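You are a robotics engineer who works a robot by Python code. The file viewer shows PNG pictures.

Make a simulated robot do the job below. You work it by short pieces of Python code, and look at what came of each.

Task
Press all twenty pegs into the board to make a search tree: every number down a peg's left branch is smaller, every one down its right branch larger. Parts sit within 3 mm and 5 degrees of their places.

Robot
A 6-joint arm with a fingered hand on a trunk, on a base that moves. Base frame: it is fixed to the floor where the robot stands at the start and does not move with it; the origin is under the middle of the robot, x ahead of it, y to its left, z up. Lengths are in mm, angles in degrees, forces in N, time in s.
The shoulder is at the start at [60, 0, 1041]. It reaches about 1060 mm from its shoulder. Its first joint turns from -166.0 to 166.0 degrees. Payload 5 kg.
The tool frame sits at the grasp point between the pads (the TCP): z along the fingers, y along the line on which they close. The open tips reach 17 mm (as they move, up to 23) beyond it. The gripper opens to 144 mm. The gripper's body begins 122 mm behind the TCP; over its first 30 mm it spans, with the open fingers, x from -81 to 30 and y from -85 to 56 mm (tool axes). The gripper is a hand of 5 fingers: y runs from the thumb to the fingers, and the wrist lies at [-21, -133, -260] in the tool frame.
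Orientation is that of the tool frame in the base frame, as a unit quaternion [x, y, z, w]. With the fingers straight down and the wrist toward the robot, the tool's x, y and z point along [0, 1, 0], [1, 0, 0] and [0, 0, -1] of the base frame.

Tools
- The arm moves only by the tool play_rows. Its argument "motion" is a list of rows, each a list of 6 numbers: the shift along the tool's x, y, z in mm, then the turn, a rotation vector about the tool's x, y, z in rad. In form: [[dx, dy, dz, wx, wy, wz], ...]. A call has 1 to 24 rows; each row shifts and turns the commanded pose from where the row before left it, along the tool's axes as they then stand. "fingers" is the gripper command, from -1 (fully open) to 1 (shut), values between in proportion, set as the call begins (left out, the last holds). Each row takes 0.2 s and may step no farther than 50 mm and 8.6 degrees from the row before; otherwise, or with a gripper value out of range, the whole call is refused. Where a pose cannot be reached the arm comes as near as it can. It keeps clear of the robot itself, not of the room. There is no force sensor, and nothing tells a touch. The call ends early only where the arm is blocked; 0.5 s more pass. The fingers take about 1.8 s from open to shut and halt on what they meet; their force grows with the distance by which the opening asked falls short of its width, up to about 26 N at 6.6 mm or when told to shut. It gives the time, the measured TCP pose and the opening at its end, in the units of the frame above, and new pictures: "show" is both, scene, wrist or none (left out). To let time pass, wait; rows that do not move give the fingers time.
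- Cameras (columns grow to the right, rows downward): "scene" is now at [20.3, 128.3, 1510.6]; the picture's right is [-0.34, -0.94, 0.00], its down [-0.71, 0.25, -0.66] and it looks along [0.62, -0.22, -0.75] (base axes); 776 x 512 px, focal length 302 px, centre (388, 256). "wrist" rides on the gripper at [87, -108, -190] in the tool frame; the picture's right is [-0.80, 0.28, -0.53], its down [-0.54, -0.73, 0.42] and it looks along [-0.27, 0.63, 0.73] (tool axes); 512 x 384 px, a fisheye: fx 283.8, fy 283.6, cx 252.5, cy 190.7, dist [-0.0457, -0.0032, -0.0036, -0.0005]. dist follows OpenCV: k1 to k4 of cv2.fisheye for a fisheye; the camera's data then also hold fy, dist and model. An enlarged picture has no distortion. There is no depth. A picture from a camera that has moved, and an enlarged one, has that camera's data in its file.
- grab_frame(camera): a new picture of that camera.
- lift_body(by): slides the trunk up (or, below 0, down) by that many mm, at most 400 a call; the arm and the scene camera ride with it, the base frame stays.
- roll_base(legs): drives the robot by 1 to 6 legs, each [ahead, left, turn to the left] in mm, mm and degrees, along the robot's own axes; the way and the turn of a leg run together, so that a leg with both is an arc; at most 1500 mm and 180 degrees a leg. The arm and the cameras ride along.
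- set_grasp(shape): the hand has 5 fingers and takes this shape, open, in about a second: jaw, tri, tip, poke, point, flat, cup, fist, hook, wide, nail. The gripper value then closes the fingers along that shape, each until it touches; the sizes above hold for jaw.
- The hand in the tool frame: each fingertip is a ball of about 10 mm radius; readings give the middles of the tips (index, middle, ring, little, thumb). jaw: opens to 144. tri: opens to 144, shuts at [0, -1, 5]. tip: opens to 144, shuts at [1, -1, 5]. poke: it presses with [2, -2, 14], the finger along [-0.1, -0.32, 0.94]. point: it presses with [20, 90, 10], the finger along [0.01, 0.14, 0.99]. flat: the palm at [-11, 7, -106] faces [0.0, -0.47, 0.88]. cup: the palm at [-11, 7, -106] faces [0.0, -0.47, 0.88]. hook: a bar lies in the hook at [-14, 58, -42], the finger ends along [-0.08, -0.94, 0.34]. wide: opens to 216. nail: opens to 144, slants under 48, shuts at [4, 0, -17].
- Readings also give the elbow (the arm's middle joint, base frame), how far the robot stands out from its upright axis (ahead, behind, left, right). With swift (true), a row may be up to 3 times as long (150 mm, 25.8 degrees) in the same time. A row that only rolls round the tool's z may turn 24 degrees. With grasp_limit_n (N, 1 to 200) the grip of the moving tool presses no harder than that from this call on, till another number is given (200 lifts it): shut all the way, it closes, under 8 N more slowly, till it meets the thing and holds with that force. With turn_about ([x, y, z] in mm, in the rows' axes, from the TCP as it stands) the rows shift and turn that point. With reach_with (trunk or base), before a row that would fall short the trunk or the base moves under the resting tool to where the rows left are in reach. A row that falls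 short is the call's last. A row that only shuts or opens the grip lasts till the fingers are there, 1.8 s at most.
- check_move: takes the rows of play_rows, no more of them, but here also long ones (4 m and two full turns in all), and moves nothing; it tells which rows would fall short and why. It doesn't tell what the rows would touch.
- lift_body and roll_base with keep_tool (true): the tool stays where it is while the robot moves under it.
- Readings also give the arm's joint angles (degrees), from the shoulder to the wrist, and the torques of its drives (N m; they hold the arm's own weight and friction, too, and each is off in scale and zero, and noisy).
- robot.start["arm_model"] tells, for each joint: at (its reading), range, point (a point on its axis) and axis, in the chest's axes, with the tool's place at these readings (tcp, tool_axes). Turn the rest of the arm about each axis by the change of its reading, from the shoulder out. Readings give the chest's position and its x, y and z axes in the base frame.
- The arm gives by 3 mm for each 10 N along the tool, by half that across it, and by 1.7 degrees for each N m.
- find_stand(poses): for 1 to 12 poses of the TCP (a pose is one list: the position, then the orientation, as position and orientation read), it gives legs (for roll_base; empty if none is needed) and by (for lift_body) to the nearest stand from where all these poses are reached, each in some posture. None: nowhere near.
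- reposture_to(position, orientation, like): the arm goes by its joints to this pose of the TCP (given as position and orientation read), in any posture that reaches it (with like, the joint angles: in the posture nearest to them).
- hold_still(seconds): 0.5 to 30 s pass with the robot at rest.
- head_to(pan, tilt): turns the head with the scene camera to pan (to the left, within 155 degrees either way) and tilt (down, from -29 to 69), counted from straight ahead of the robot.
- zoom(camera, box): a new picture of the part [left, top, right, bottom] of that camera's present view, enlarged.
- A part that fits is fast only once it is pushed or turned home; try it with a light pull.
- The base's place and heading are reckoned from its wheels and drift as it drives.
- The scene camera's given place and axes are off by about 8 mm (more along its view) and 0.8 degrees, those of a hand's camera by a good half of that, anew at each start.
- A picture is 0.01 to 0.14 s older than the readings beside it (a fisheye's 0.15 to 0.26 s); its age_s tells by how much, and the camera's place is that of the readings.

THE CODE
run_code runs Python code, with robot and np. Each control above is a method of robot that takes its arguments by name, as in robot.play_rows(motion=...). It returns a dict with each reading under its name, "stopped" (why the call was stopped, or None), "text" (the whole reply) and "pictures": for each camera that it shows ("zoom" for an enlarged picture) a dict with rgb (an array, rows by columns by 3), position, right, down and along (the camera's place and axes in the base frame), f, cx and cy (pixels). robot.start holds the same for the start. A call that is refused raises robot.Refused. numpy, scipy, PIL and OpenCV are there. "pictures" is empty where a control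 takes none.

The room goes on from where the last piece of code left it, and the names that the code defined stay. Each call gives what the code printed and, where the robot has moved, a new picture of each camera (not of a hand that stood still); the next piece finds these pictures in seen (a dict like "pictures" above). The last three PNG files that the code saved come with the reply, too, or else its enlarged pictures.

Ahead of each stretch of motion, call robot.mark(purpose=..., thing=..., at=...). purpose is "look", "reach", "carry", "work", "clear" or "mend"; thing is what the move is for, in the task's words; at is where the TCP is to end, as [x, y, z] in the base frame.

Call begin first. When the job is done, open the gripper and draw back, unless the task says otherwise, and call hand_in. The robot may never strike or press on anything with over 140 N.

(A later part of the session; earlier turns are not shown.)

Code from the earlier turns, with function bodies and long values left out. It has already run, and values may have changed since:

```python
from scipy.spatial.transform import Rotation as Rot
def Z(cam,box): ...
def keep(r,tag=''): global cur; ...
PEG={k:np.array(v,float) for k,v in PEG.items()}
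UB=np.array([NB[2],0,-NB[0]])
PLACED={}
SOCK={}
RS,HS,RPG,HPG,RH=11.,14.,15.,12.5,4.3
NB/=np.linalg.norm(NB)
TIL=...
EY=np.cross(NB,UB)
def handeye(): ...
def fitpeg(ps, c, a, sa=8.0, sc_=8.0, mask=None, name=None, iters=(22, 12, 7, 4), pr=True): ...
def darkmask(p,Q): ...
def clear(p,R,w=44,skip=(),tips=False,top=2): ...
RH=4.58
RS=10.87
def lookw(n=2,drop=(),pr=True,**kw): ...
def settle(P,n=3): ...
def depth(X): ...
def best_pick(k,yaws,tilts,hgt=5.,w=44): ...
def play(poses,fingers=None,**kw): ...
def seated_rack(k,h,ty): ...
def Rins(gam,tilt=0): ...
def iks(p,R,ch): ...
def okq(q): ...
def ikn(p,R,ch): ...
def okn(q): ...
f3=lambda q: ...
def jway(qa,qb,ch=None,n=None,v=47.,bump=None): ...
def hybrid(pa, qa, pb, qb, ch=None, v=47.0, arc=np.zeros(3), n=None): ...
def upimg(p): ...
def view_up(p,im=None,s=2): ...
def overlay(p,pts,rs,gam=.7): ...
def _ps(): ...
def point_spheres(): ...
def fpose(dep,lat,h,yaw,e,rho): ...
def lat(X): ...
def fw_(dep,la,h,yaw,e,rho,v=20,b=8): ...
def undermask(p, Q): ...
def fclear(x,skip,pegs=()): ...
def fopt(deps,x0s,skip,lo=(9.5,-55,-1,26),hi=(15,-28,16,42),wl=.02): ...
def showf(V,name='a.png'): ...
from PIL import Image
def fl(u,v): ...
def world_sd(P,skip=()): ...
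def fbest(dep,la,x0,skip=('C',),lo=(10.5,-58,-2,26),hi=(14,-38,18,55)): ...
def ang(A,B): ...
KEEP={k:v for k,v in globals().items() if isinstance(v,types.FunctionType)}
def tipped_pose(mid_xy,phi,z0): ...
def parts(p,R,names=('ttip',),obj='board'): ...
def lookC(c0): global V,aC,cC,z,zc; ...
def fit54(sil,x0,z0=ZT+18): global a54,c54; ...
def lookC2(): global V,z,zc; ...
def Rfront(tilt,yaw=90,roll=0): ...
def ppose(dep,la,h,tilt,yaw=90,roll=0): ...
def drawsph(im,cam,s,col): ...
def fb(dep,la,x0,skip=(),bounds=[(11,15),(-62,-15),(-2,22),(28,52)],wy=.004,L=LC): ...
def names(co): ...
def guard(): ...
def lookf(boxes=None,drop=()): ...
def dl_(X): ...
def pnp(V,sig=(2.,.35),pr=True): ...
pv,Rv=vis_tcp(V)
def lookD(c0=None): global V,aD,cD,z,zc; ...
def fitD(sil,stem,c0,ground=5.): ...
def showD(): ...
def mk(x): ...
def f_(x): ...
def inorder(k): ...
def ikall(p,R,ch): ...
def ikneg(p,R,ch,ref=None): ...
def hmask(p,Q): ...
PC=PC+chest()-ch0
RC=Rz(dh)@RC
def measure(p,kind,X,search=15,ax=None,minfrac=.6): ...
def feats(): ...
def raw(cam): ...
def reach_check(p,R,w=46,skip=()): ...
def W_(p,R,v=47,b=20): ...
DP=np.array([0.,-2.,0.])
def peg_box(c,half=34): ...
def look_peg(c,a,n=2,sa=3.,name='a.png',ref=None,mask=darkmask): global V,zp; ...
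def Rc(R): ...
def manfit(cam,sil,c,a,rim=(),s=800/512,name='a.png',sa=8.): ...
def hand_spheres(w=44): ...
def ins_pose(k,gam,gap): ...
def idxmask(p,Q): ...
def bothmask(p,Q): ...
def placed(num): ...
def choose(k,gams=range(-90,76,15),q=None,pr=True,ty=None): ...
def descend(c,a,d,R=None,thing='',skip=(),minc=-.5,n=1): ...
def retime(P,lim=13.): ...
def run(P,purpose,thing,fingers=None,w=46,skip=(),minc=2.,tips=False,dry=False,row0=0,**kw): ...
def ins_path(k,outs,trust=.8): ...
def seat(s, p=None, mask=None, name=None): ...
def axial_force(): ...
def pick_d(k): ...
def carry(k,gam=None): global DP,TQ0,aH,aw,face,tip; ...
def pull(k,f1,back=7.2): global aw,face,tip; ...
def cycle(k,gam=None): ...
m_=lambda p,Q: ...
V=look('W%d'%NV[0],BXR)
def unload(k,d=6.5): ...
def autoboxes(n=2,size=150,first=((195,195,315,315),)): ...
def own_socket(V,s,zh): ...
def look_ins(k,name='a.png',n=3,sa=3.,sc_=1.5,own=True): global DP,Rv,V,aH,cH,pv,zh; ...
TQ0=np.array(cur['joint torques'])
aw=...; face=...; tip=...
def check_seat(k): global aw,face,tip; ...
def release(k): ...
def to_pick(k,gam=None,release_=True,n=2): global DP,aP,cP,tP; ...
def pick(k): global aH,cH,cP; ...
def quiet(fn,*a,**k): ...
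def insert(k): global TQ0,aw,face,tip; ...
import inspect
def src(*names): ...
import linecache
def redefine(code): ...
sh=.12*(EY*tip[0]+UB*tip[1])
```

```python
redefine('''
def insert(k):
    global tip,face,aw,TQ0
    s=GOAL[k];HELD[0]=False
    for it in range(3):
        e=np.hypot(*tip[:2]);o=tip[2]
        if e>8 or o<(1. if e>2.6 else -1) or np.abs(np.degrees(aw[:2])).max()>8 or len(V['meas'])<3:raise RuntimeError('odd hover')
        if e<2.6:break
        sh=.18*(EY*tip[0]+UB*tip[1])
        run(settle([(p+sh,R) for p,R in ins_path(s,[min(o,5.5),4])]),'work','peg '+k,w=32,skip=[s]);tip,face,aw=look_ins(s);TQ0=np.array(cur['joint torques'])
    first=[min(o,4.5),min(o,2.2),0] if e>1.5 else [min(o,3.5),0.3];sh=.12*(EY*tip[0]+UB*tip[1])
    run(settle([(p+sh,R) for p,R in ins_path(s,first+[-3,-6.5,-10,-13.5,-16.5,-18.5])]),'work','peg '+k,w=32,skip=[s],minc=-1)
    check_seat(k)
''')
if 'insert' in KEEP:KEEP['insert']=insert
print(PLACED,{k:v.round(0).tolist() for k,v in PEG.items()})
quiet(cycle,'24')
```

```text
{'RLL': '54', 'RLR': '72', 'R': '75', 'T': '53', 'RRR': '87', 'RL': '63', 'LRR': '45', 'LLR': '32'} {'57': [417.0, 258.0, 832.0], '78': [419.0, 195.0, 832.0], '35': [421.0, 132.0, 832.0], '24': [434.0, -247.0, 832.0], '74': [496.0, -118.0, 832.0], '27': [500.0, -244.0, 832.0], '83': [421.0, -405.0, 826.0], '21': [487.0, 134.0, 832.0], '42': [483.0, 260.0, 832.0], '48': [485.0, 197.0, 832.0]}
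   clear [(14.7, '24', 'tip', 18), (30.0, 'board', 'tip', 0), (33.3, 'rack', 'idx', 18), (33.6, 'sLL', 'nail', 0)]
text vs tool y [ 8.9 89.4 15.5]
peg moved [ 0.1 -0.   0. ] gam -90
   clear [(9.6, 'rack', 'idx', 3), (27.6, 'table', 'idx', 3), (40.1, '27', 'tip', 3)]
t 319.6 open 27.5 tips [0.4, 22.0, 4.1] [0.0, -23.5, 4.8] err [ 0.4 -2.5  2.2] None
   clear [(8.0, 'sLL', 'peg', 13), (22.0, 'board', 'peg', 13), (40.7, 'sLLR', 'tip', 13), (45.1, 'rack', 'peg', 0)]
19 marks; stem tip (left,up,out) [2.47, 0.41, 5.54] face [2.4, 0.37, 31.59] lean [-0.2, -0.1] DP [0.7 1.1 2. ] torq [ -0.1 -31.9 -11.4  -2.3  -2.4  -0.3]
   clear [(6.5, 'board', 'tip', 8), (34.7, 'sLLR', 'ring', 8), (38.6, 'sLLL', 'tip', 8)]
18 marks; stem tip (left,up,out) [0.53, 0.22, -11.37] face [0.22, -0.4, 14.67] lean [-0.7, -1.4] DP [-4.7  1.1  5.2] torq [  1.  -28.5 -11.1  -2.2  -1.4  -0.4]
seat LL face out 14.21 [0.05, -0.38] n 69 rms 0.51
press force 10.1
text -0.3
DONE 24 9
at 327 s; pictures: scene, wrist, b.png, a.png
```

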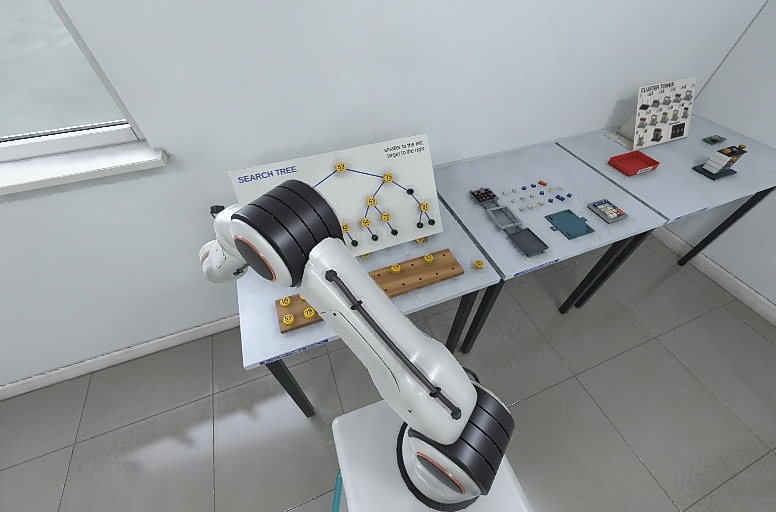

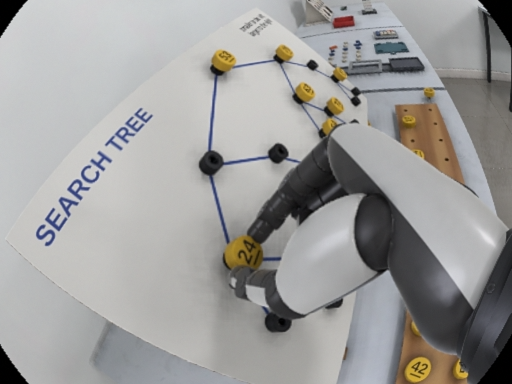

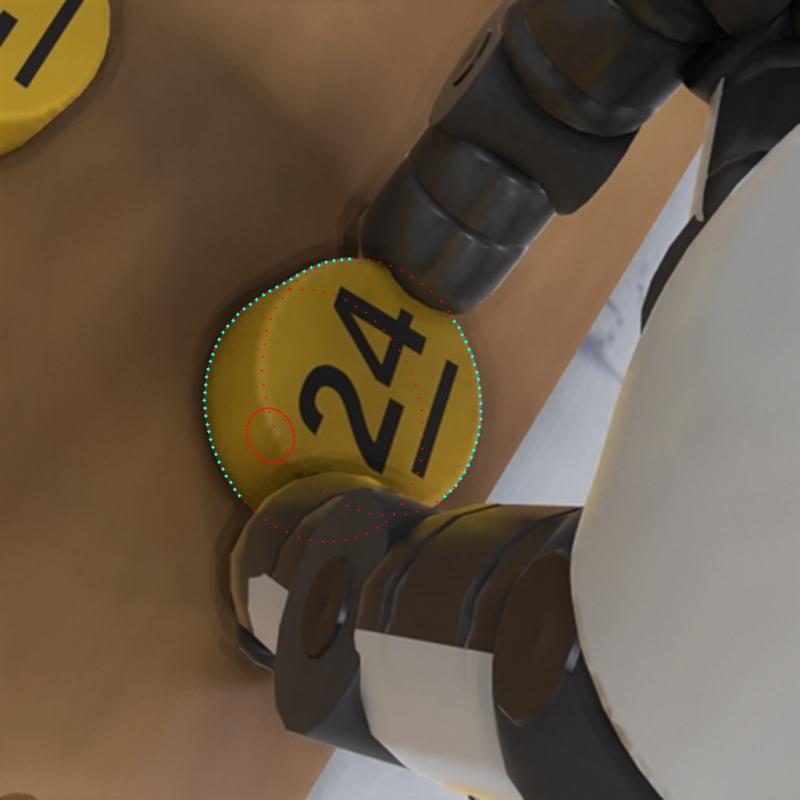

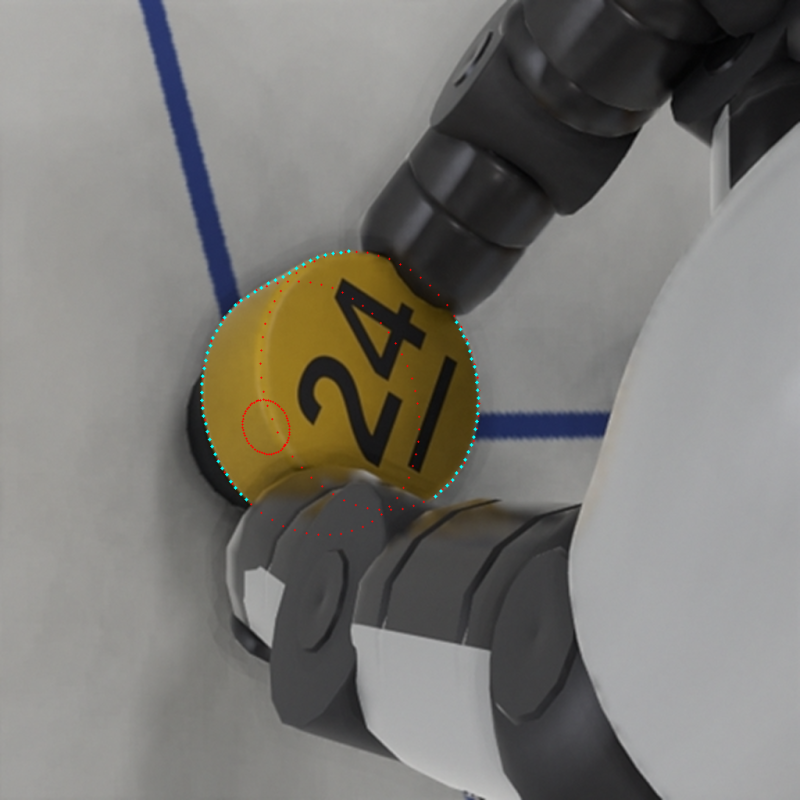

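```python
quiet(cycle,'27')
```

```text
clear [(14.7, '27', 'tip', 14), (28.1, 'board', 'tip', 0), (32.3, 'sLLR', 'tip', 2), (33.3, 'rack', 'idx', 14)]
text vs tool y [ 8.8 89.3 15.4]
peg moved [0.2 0.2 0.2] gam -90
   clear [(9.5, 'rack', 'idx', 2), (27.5, 'table', 'idx', 2), (59.1, '74', 'tIP', 2)]
t 334.1 open 26.9 tips [0.8, 20.3, 4.9] [-0.3, -25.3, 4.4] err [ 0.8 -0.2  1.3] None
   clear [(8.0, 'sLLRL', 'peg', 12), (22.0, 'board', 'peg', 12), (33.0, '74', 'peg', 2), (37.0, 'rack', 'peg', 0)]
25 marks; stem tip (left,up,out) [0.75, 0.84, 8.87] face [0.83, 0.75, 34.92] lean [0.2, -0.2] DP [-0.9  0.6  3.9] torq [  0.1 -29.7  -8.1  -1.6  -2.7  -0.3]
   clear [(8.3, 'board', 'tip', 7), (29.0, '21', 'little', 7), (29.2, '48', 'little', 7)]
24 marks; stem tip (left,up,out) [0.31, 0.18, -11.89] face [-0.15, -0.12, 14.16] lean [-1.0, -0.7] DP [-6.1  0.4  6.6] torq [  2.2 -27.8  -9.3  -1.8  -2.   -0.4]
seat LLRL face out 14.07 [-0.07, -0.05] n 73 rms 0.66
press force 7.4
text 1.6
DONE 27 10
at 340 s; pictures: scene, wrist, b.png, a.png
```

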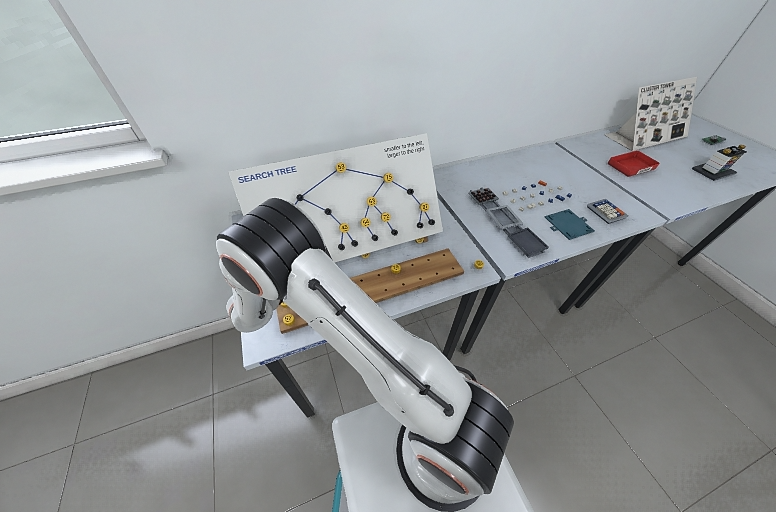

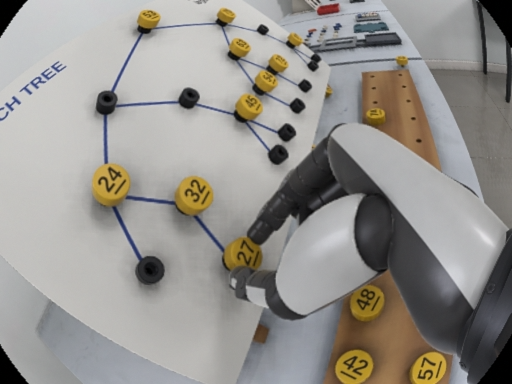

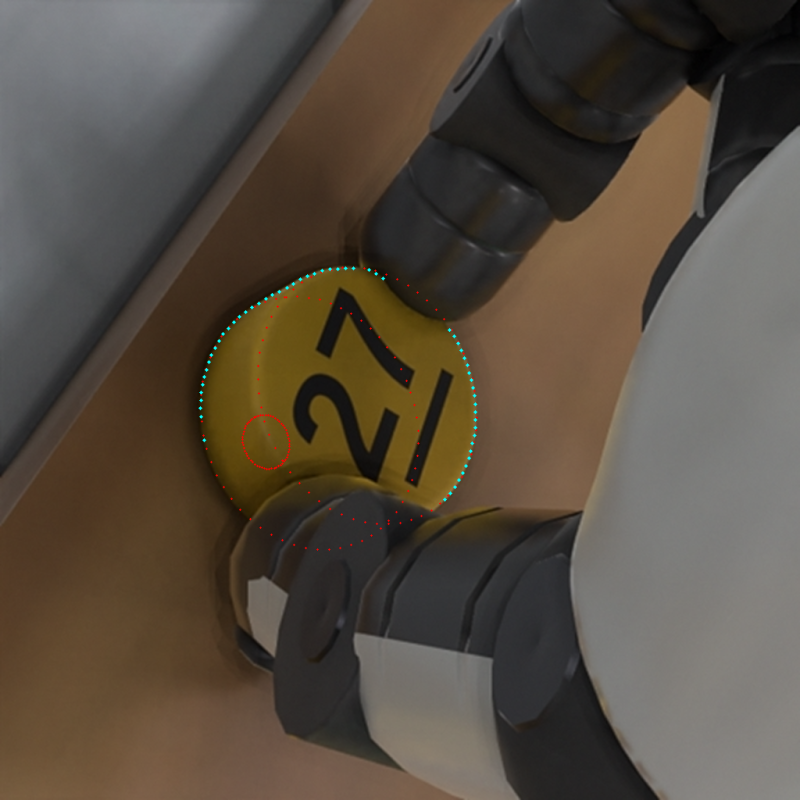

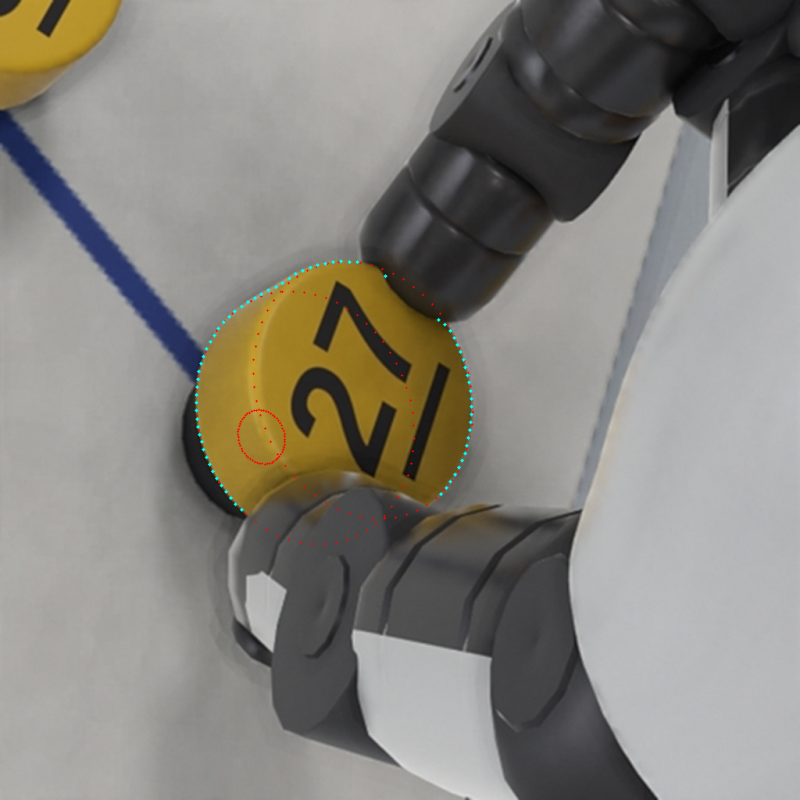

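```python
print(V['name'],len(TIL[V['name']]))
def viewcam(V,box):
    # zoom with the camera data of the solved view V
    p=Z('wrist',box);hp,hR=handeye();q=dict(p);
    # the zoomed picture looks along its own axes: carry them over from the raw to the solved pose
    return q
import inspect
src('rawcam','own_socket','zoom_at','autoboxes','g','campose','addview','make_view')
```

```text
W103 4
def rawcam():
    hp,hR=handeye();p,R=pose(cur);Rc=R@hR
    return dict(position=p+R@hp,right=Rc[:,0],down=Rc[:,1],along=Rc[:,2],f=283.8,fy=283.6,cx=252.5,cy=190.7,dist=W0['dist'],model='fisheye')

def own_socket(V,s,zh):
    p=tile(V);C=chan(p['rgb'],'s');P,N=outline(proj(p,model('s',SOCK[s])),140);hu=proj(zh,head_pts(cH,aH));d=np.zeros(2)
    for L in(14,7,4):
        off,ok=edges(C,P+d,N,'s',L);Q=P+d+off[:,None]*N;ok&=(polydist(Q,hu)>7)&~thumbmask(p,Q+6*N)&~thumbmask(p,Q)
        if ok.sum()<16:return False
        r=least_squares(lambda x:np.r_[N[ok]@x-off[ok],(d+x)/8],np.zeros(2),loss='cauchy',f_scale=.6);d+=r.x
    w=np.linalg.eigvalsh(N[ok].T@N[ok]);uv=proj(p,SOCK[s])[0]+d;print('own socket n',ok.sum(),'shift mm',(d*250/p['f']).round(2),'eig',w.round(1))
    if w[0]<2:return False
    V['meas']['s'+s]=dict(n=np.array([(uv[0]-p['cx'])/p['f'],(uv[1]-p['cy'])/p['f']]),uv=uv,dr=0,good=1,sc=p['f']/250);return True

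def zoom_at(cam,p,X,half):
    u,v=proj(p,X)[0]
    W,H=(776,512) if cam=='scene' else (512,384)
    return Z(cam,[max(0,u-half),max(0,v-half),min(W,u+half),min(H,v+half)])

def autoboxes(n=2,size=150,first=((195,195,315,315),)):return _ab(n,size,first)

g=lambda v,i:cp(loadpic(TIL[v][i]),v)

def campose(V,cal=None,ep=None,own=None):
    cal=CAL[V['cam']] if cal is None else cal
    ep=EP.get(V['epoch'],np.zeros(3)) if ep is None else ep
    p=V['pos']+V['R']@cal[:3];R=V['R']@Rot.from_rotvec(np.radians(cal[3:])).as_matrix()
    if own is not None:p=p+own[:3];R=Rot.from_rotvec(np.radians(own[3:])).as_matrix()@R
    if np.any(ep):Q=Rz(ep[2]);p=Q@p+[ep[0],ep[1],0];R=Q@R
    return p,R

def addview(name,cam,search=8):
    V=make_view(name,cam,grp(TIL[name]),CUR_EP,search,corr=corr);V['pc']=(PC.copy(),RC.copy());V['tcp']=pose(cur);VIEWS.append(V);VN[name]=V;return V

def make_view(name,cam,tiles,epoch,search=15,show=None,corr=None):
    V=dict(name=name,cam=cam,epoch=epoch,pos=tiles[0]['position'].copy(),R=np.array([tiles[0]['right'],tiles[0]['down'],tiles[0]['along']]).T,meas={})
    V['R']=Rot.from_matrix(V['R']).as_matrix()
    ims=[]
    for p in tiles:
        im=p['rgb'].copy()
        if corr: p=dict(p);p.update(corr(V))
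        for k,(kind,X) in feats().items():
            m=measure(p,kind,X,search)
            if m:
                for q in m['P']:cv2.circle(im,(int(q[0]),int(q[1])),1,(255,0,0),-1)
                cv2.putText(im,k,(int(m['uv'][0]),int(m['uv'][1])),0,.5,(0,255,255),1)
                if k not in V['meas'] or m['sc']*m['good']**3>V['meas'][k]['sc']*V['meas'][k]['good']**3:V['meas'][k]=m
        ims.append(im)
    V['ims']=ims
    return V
at 340 s; pictures: none, as the robot has not moved
```

```python
redefine('''
def zat(X,half=24):
    return cp(Z('wrist',peg_box(X,half)),V['name'])
def seats(names,name='a.png',mask=None,half=None):
    ims=[]
    for s in names:
        X=SOCK[s]+NB*7;rc=rawcam();d=np.linalg.norm(X-rc['position']);p=zat(X,half or max(16,int(283*36/d)))
        print(s,'view angle %.0f dist %.0f'%(np.degrees(np.arccos(((p['position']-X)/np.linalg.norm(p['position']-X))@NB)),d),end=' ')
        try:o=seat(s,p,mask)
        except Exception as e:print(e);o=14.1
        im=p['rgb'].copy()
        for q in proj(p,np.vstack([circ(SOCK[s]+NB*14.05,NB,15.6),circ(SOCK[s]+NB*.05,NB,15.9)]))[::3]:cv2.circle(im,(int(q[0]),int(q[1])),1,(255,0,0),-1)
        ims.append(im)
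    sheet(ims,name,3,500)
''')
seats(['RLL','LRR','RLR','RL','T','LLR'])
```

```text
RLL view angle 60 dist 417 seat RLL face out 13.36 [-1.33, -0.03] n 72 rms 1.34
LRR view angle 54 dist 354 seat LRR face out 13.94 [-0.02, 0.11] n 84 rms 0.30
RLR view angle 64 dist 483 seat RLR face out 14.04 [-0.06, 0.14] n 87 rms 0.35
RL view angle 62 dist 451 seat RL face out 14.01 [-0.01, 0.13] n 87 rms 0.32
Traceback (most recent call last):
  File "code198", line 16, in <module>
    seats(['RLL','LRR','RLR','RL','T','LLR'])
    ~~~~~^^^^^^^^^^^^^^^^^^^^^^^^^^^^^^^^^^^^
  File "code4", line 32, in Z
    def Z(cam,box): return robot.zoom(camera=cam,box=box)['pictures']['zoom']
                           ~~~~~~~~~~^^^^^^^^^^^^^^^^^^^^
Refused: -4 is not a number from 0 to 384
at 340 s; pictures: 729_zoom.png, 730_zoom.png, 731_zoom.png
```

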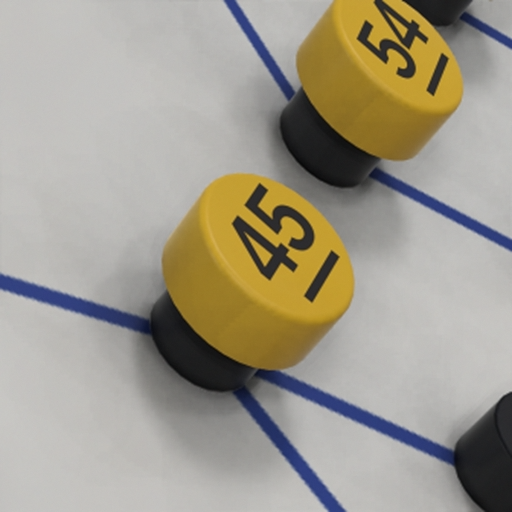

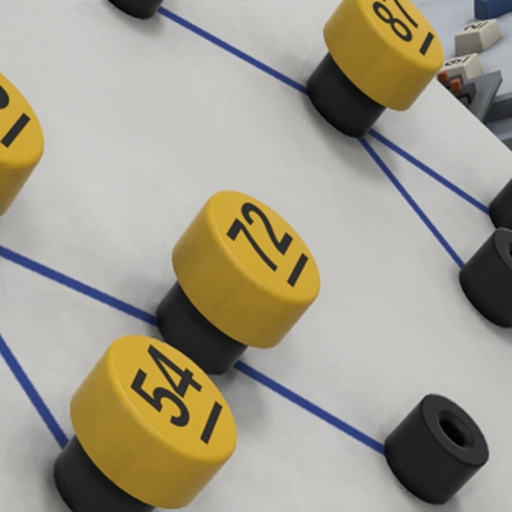

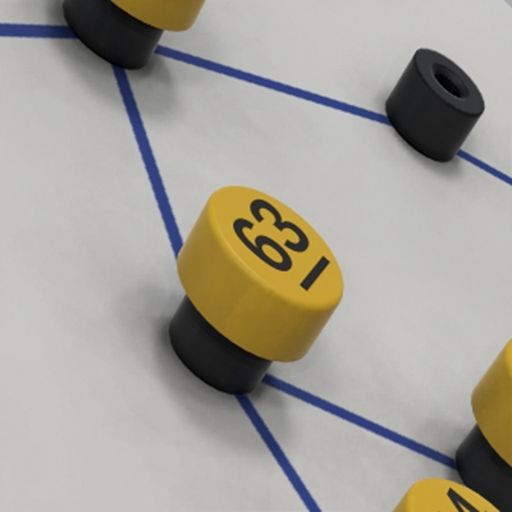

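```python
p=zat(SOCK['RLL']+NB*7,20)
c,a=fitpeg([p],SOCK['RLL']+NB*14.1,NB,mask=None,name='a.png',sa=10,sc_=3,iters=(14,8,4,3))
B=np.array([EY,UB,NB]);print(B@(c-SOCK['RLL']),np.degrees(B@a)[:2],B@(c-14*a-SOCK['RLL']))
```

```text
peg face [633.2 -57.9 940.7] mid [639.  -57.5 936.7] axis [-0.821, -0.043, 0.569] n 100 rms 0.22 sd [0.23, 0.46, 0.18, 0.21, 0.2]
[-1.2 -0.  13.8] [-0.8 -0.3] [-1.   0.  -0.2]
at 340 s; pictures: a.png
```

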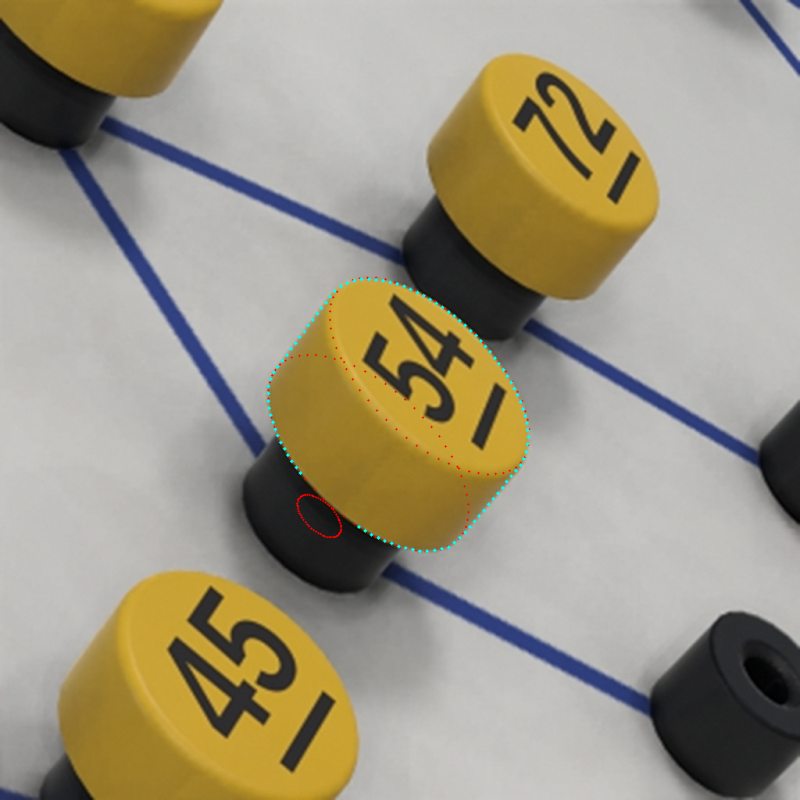

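```python
quiet(cycle,'35')
```

```text
t 341.5 pos [580.9 190.  888.2] err [-1.4  0.7  2. ] ang 0.60 open 43.1 q [-38.  48. 105. 111. -71.  56.] chest z 1165.3
14 rows; ik err 0.0 max dq [ 1.  4.  4.  7.  4. 13.] min|J6| 58 end [-31.  31. 117. 144. -58. -28.] 
   clear [(14.7, '35', 'tip', 10), (17.9, '78', 'tip', 10), (28.1, 'board', 'tip', 0), (33.3, 'rack', 'idx', 10)]
t 344.4 pos [417.8 131.5 861.3] err [-1.4 -1.7  2.5] ang 0.49 open 45.3 q [-31.  31. 117. 145. -58. -29.] chest z 1165.3
pnp 15 rms 0.23 [1.24, -0.12, 0.84, -0.03, -0.07, -0.03] sd [0.24, 0.13, 0.23, 0.02, 0.04, 0.02]
vis [418.  131.3 861.6] DP [-1.2 -1.9  2.8] dR [-0.1, 0.34, 0.03] ['p35', 'sLRRL', 'sLRRR', 'sRLLR', 'sRLRR', 'sRRRL', 'sRRRR', 'hb5', 'hb6', 'hb8', 'hb9', 'hb10', 'p74', 'p57', 'p78', 'p48']
peg face [421.4 131.9 832.6] mid [421.4 131.9 825.6] axis [0.0, -0.004, 1.0] n 109 rms 0.40 sd [0.04, 0.13, 0.22, 0.35, 0.58]
text vs tool y [ 8.8 74.8 15.5]
peg moved [0.  0.2 0.4] gam -75
5 rows; ik err 0.0 max dq [0. 1. 0. 1. 1. 2.] min|J6| 56 end [-31.  34. 116. 141. -56. -25.] 
   clear [(7.6, '78', 'tip', 3), (9.6, 'rack', 'idx', 3), (27.6, 'table', 'idx', 3), (35.9, '21', 'tip', 1)]
t 345.7 pos [420.6 131.4 837.9] err [-1.4 -2.   3.7] ang 0.39 open 45.3 q [-31.  34. 116. 142. -56. -26.] chest z 1165.3
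t 347.6 open 27.8 tips [1.3, 20.8, 5.6] [0.3, -24.7, 3.7] err [-1.4 -1.9  4. ] None
peg face [ 0.3 -1.3  5.5] mid [ 0.4 -1.3 12.5] axis [-0.012, -0.007, -1.0] n 71 rms 0.45 sd [0.14, 0.2, 0.35, 0.57, 0.69]
13 rows; ik err 0.0 max dq [1. 3. 3. 7. 3. 9.] min|J6| 60 end [-27.  35. 102. 103. -68.  29.] 
   clear [(8.0, 'sL', 'peg', 9), (22.0, 'board', 'peg', 9), (45.7, '21', 'peg', 0), (50.4, 'rack', 'peg', 0)]
t 350.9 pos [ 682.9  132.2 1060.2] err [3.1 1.  3. ] ang 0.58 open 26.5 q [-27.  34. 102. 102. -67.  28.] chest z 1165.3
peg face [ 0.6 -1.1  5.9] mid [ 0.6 -0.9 12.9] axis [-0.008, -0.03, -1.0] n 70 rms 0.34 sd [0.13, 0.2, 0.35, 0.62, 0.78]
own socket n 46 shift mm [0.1 0.1] eig [15. 31.]
3 marks; stem tip (left,up,out) [-1.14, 2.46, 4.23] face [-0.6, 2.19, 30.27] lean [1.2, -0.6] DP [ 3.4 -0.1  3. ] torq [ -0.2 -30.8 -12.3  -2.2  -2.6  -0.2]
5 rows; ik err 0.0 max dq [0. 0. 1. 1. 1. 0.] min|J6| 65 end [-26.  34. 102. 101. -65.  28.] 
   clear [(31.4, 'board', 'tip', 1), (50.8, 'sLL', 'tip', 1), (71.2, 'sLR', 'tip', 1)]
t 352.0 pos [ 680.2  131.3 1056.4] err [ 1.2 -0.1  0.8] ang 0.36 open 26.5 q [-26.  34. 103. 101. -65.  28.] chest z 1165.3
peg face [ 0.6 -1.1  5.9] mid [ 0.6 -0.9 12.9] axis [-0.01, -0.031, -0.999] n 70 rms 0.33 sd [0.13, 0.2, 0.35, 0.62, 0.78]
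own socket n 51 shift mm [ 0.1 -0. ] eig [19.6 31.4]
5 marks; stem tip (left,up,out) [-0.31, -1.01, 4.91] face [-0.28, -1.16, 30.96] lean [0.1, -0.3] DP [ 1.7 -0.2  2.3] torq [  0.1 -30.2 -12.4  -2.1  -2.7  -0.2]
11 rows; ik err 0.0 max dq [0. 1. 1. 0. 0. 1.] min|J6| 64 end [-25.  37.  99. 100. -64.  27.] 
   clear [(9.1, 'board', 'tip', 7), (41.0, 'sLL', 'tIP', 7), (60.3, 'sLR', 'ring', 7)]
t 354.3 pos [ 690.1  134.1 1052.6] err [-8.7  1.8  9.5] ang 0.81 open 23.1 q [-26.  35. 100. 100. -63.  26.] chest z 1164.2
peg face [-0.5 -4.9  6.4] mid [-0.6 -5.4 13.4] axis [0.01, 0.065, -0.998] n 58 rms 1.19 sd [0.26, 0.4, 0.73, 0.83, 1.27]
5 marks; stem tip (left,up,out) [8.06, -1.75, -5.69] face [5.47, -0.58, 20.21] lean [-5.7, 2.6] DP [-8.   1.6 11.1] torq [  4.  -23.2 -12.8  -2.3  -0.8  -0.5]
seat L face out 13.73 [0.02, -1.36] n 24 rms 3.82
press force 20.6

Traceback (most recent call last):
  File "code200", line 1, in <module>
    quiet(cycle,'35')
    ~~~~~^^^^^^^^^^^^
  File "code189", line 6, in quiet
    with contextlib.redirect_stdout(buf):fn(*a,**k)
                                         ~~^^^^^^^^
  File "code181", line 61, in cycle
    to_pick(k,gam);pick(k);carry(k);insert(k);print('DONE',k,len(PLACED))
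                                    ~~~~~~^^^
  File "code188", line 4, in check_seat
    if f1>14.7 and F<9 or f1>15.3 or np.hypot(*face[:2])>1.5:raise RuntimeError('not home')
                                                             ^^^^^^^^^^^^^^^^^^^^^^^^^^^^^^
RuntimeError: not home
at 354 s; pictures: scene, wrist, b.png, a.png
```

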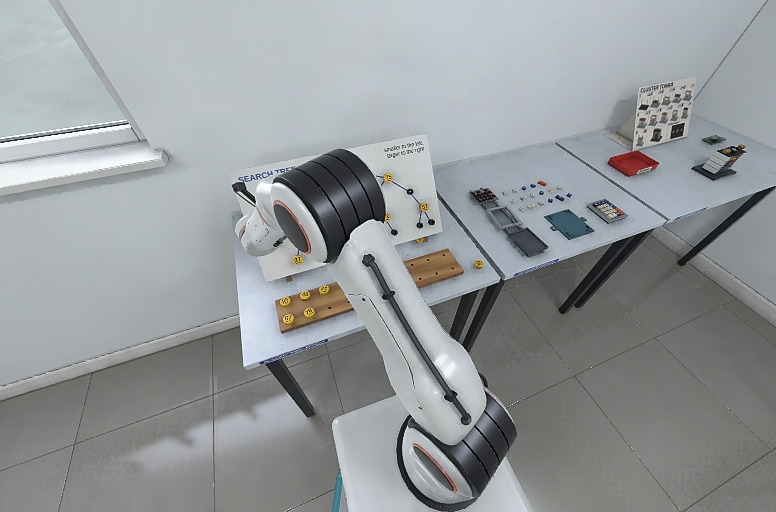

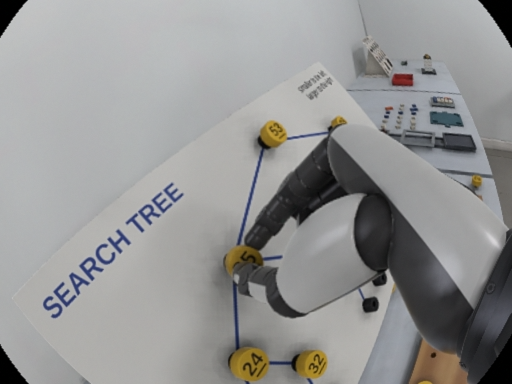

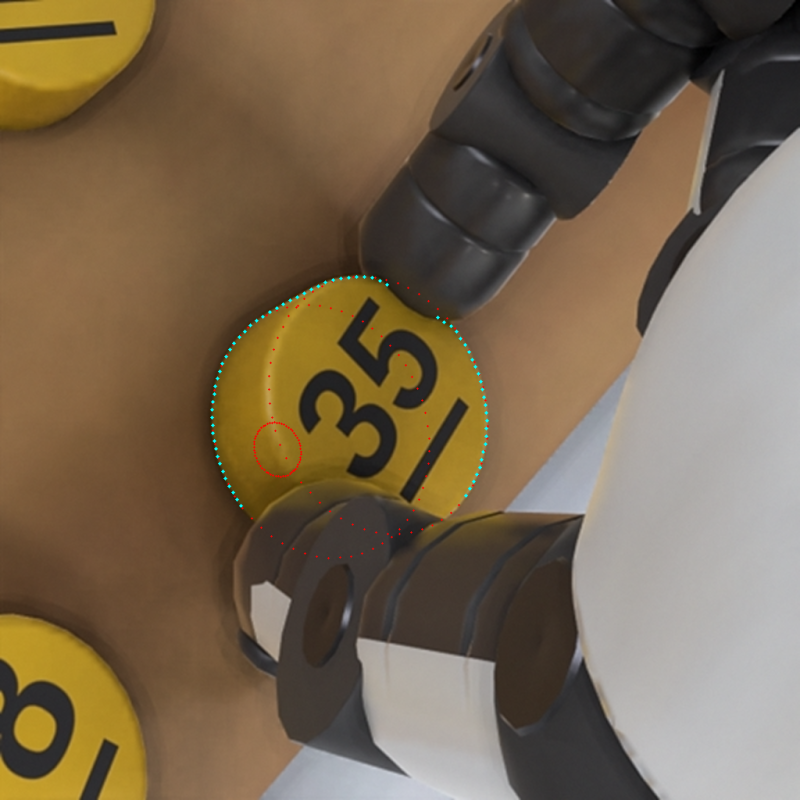

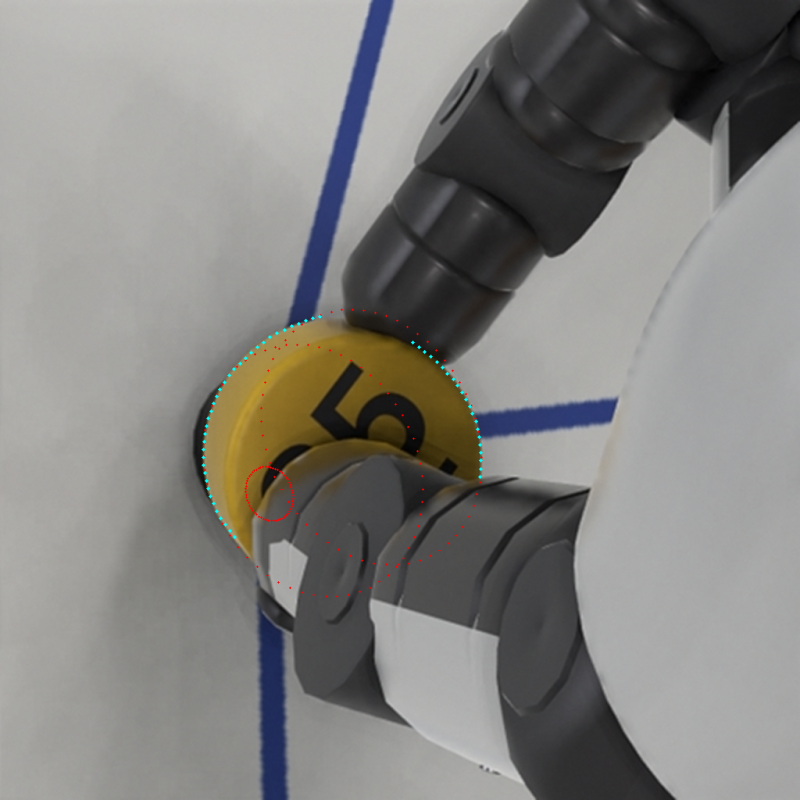

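```python
p=zat(pv+Rv@np.array([0,-3,10.]),30)
Image.fromarray(p['rgb']).resize((900,900),Image.BICUBIC).save('b.png')
print(cur['fingertips'],cur['opening'],cur['joint torques'],TQ0)
for a0 in ([0,-.3,-1],[0.2,-.3,-1],[0,-.5,-1]):
    a0=Rv@np.array(a0);a0/=np.linalg.norm(a0)
    c,a=fitpeg([p],pv+Rv@np.array([0,-4,7.]),a0,mask=darkmask,name='a.png',sa=25,sc_=4,iters=(14,8,4,3))
    B=np.array([EY,UB,NB]);print('face',B@(c-SOCK['L']),'lean',np.degrees(np.arcsin(B@a))[:2],'tip',B@(c-26*a-SOCK['L']),'tool',Rv.T@(c-pv),(Rv.T@a).round(2))
z=Z('scene',[200,140,340,260])
Image.fromarray(z['rgb']).save('c.png')
```

```text
[[1.9, 13.1, 2.9], [-12.6, -3.3, -83.0], [-35.1, -5.8, -92.1], [-52.2, -7.6, -100.7], [-0.5, -19.7, 2.9]] 23.1 [4.03, -23.15, -0.07, -12.79, -2.34, -0.77, -0.53] [  0.1 -30.1  -0.2 -12.4  -2.1  -2.7  -0.2]
peg face [ 693.6  144.2 1048. ] mid [ 699.2  141.2 1045. ] axis [-0.798, 0.426, 0.426] n 35 rms 0.18 sd [0.37, 0.31, 0.52, 2.92, 0.67]
face [10.9 -1.8 20.2] lean [27.  -5.7] tip [-0.9  0.8 -2.8] tool [ -0.2 -10.5   6.6] [ 0.  -0.5 -0.9]
peg face [ 693.6  144.2 1048. ] mid [ 699.2  141.2 1045. ] axis [-0.797, 0.426, 0.427] n 35 rms 0.18 sd [0.37, 0.31, 0.52, 3.02, 0.68]
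face [10.9 -1.8 20.2] lean [27.  -5.7] tip [-0.9  0.8 -2.8] tool [ -0.2 -10.5   6.6] [ 0.  -0.5 -0.9]
peg face [ 693.8  144.  1047.6] mid [ 699.4  141.  1044.7] axis [-0.808, 0.423, 0.41] n 33 rms 0.18 sd [0.49, 0.43, 0.71, 4.16, 0.82]
face [10.6 -2.  19.8] lean [26.8 -6.8] tip [-1.1  1.1 -3.2] tool [ -0.6 -10.3   7. ] [ 0.  -0.5 -0.9]
at 354 s; pictures: b.png, a.png, c.png
```

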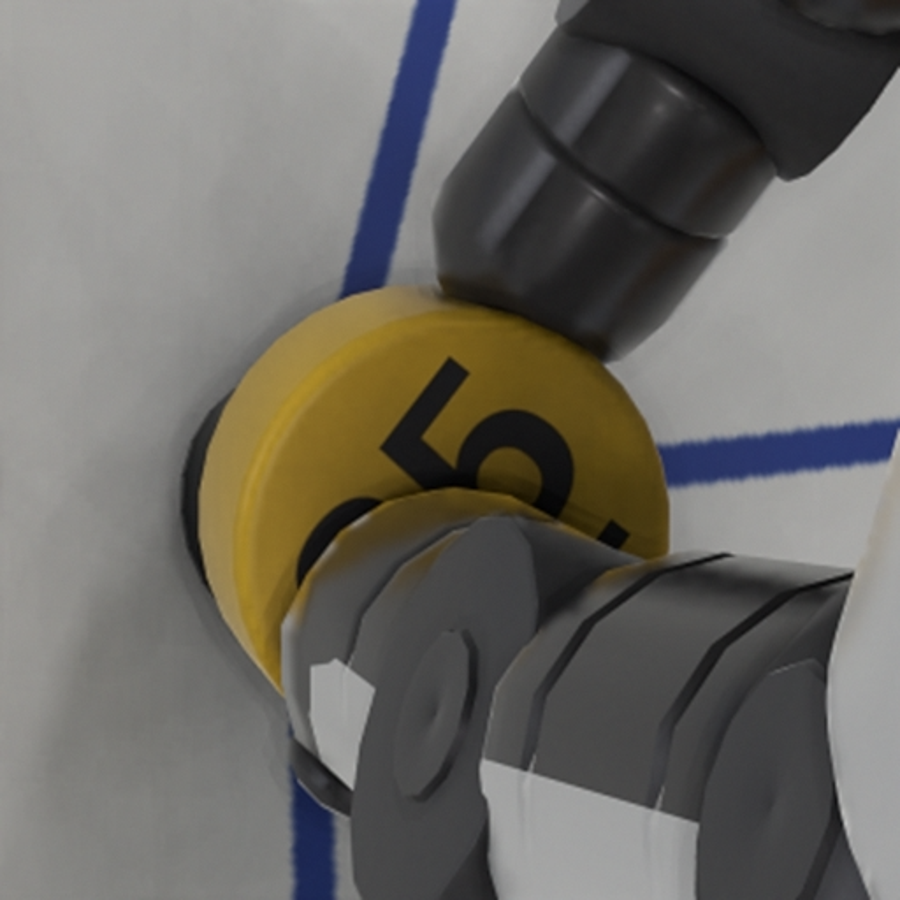

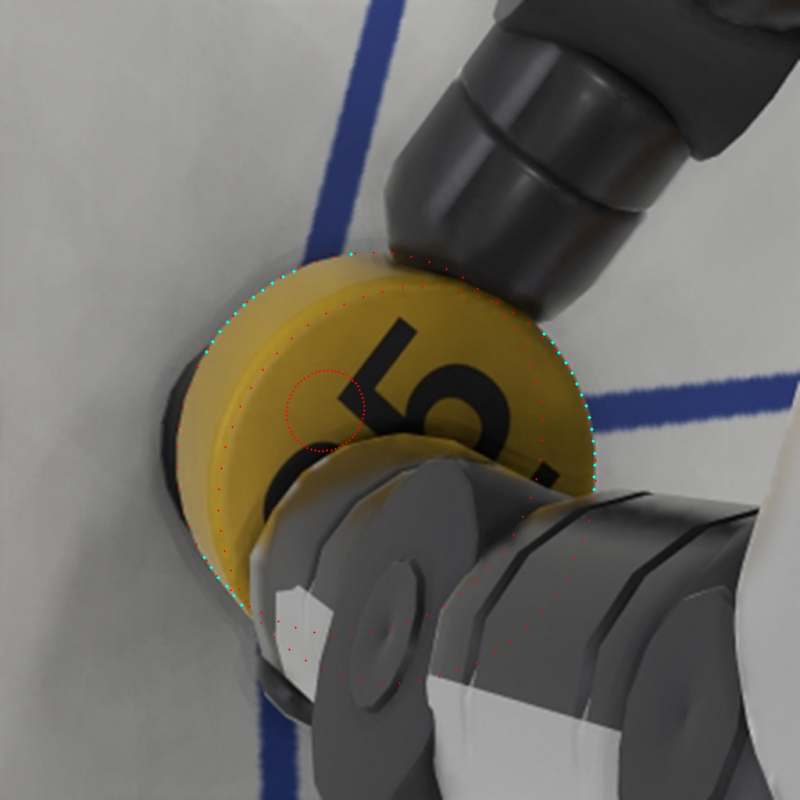

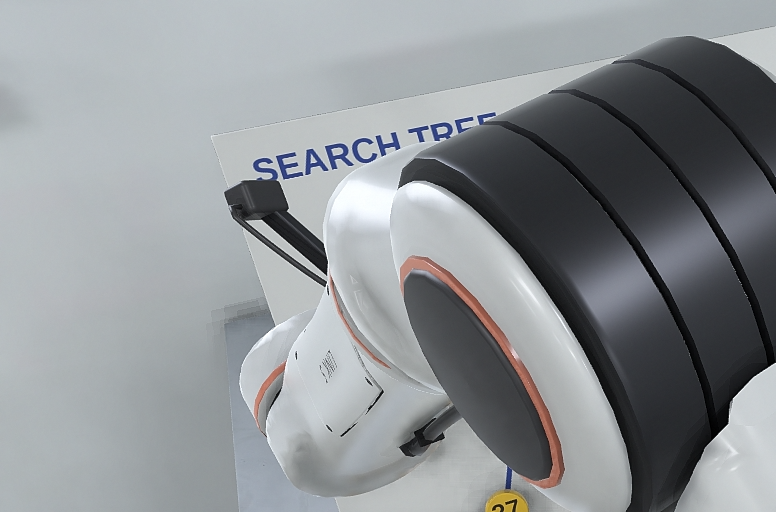

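```python
DP0=np.array([1.7,-.2,2.3]);M35=SOCK['L']-NB*1.5
a35=a.copy();c35=c.copy()
ax_=np.cross(a35,NB);ang35=np.degrees(np.arcsin(np.linalg.norm(ax_)));ax_/=np.linalg.norm(ax_);print(ang35,ax_)
PC35,RC35=PC.copy(),RC.copy()
def swing(deg,feed=0):
    Q=Rot.from_rotvec(ax_*np.radians(deg)).as_matrix();return (M35+Q@(PC35+DP0-M35)-DP0-NB*feed,Q@RC35)
for d_ in(14,28):
    p_,R_=swing(d_);print(d_,clear(p_+DP0+NB*5,R_,24,skip=['L'],top=4))
P=[swing(d_) for d_ in(2,5,8,11,14)]
run(settle(P,2),'mend','peg 35',w=24,skip=['L'],minc=-1)
def look35(c,a):
    global V,p
    V=lookw(3,first=((200,200,305,305),),drop=['sL'],pr=False);p=zat(pv+Rv@np.array([0,-3,10.]),30)
    c,a=fitpeg([p],c,a,mask=darkmask,name='a.png',sa=25,sc_=4,iters=(14,8,4,3))
    B=np.array([EY,UB,NB]);print(len(V['meas']),'face',B@(c-SOCK['L']),'lean',np.degrees(np.arcsin(B@a))[:2],'tip',B@(c-26*a-SOCK['L']),'tool',Rv.T@(c-pv),(Rv.T@a).round(2),'DP',B@(DP-DP0),cur['fingertips'][0],cur['fingertips'][4]);return c,a
Q_=Rot.from_rotvec(ax_*np.radians(14)).as_matrix()
c35,a35=look35(M35+Q_@(c35-M35),Q_@a35)
```

```text
27.748895562339285 [0.5 0.3 0.8]
14 [(8.5, 'board', 'nail'), (54.0, 'sLR', 'ring'), (54.1, 'sLL', 'tip'), (76.0, 'sT', 'iPIP')]
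28 [(2.2, 'board', 'nail'), (42.7, 'sLR', 'ring'), (57.7, 'sLL', 'tip'), (59.9, 'sT', 'idx')]
7 rows; ik err 0.0 max dq [2. 2. 2. 4. 5. 1.] min|J6| 42 end [-19.  29. 106.  85. -42.  24.] 
   clear [(16.5, 'board', 'nail', 4), (50.8, 'sLL', 'tIP', 0), (62.1, 'sLR', 'ring', 4)]
t 355.8 pos [ 697.8  132.8 1046.6] err [-2.3  3.9  3.2] ang 0.72 open 23.1 q [-19.  30. 106.  84. -42.  24.] chest z 1164.9
peg face [ 693.6  144.2 1041.2] mid [ 700.5  144.5 1040.4] axis [-0.993, -0.041, 0.111] n 20 rms 0.66 sd [0.53, 0.19, 0.96, 3.7, 2.19]
8 face [10.9 -7.4 16.4] lean [ -0.4 -28.6] tip [11.1  5.1 -6.5] tool [ -3.5 -13.6   3.3] [-0.5 -0.4 -0.8] DP [ 3.3 -1.   3. ] [1.1, 15.0, 4.7] [0.0, -27.0, 5.2]
at 357 s; pictures: scene, wrist, a.png
```

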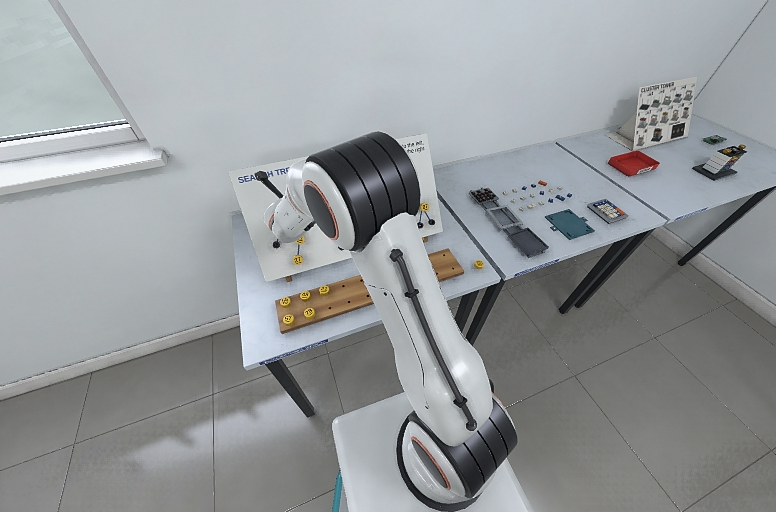

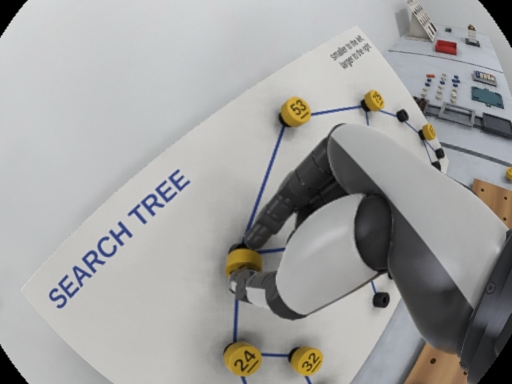

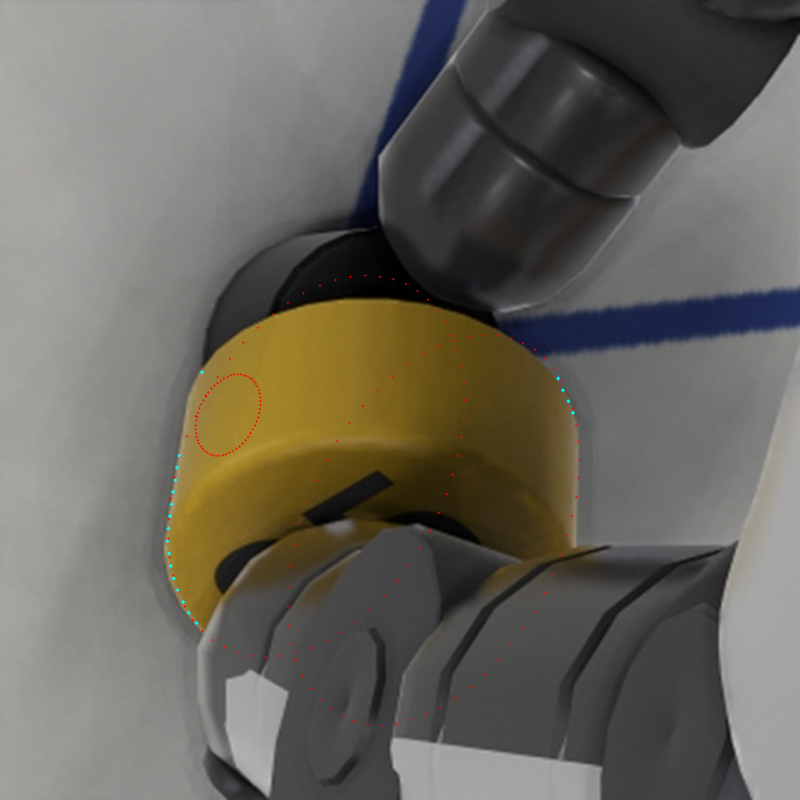

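```python
print(cur['opening'],cur['joint torques'])
B=np.array([EY,UB,NB])
sil=[(203,372),(230,335),(275,312),(330,300),(380,298),(440,306),(500,327),(545,360),(573,410),(578,450),(577,520),(188,420),(178,468),(170,520),(167,555),(180,595),(200,630)]
rim=[(185,512),(215,480),(260,456),(320,442),(380,438),(440,445),(500,470),(545,503)]
a0=Rv@np.array([0.1,-.9,-.3]);a0/=np.linalg.norm(a0)
c35,a35=manfit(p,sil,pv+Rv@np.array([0,-19,8.]),a0,rim=rim,sa=40)
c,a=c35,a35
print('face',B@(c-SOCK['L']),'axis',(B@a).round(2),'tip',B@(c-26*a-SOCK['L']),'tool',Rv.T@(c-pv),(Rv.T@a).round(2),'tip tool',Rv.T@(c-26*a-pv))
for i in(0,4):print(B@(pv+Rv@np.array(cur['fingertips'][i])-SOCK['L']))
print(RS,HS,RH)
z=Z('scene',[270,180,330,230]);Image.fromarray(z['rgb']).save('c.png')
```

```text
23.1 [4.2, -27.99, -0.21, -13.78, -1.09, -3.23, -0.25]
[ 695.5  150.4 1041.7] [-0.671, 0.734, 0.109] [-1.3  2.3  1.2 -0.4 -1.  -0.8  0.4  0.7 -0.7 -0.  -0.5 -1.8  0.2  0.5  0.5 -0.6  1.1 -0.  -0.1 -0.5 -1.  -0.3  0.7  0.5  1.1 -0.3 -0.3  0.2  0.2
  0.1] sd [0.3 0.2 0.4 0.5 0.4]
face [17.  -5.8 14.9] axis [ 0.8 -0.3  0.6] tip [-2.7  1.5 -0.5] tool [ -0.3 -18.4   6.2] [-0.1 -0.9 -0.3] tip tool [ 1.6  5.9 15.1]
[-14.    4.2   6.9]
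[24.7 -7.6 18.3]
10.87 14.0 4.58
at 359 s; pictures: a.png, c.png
```

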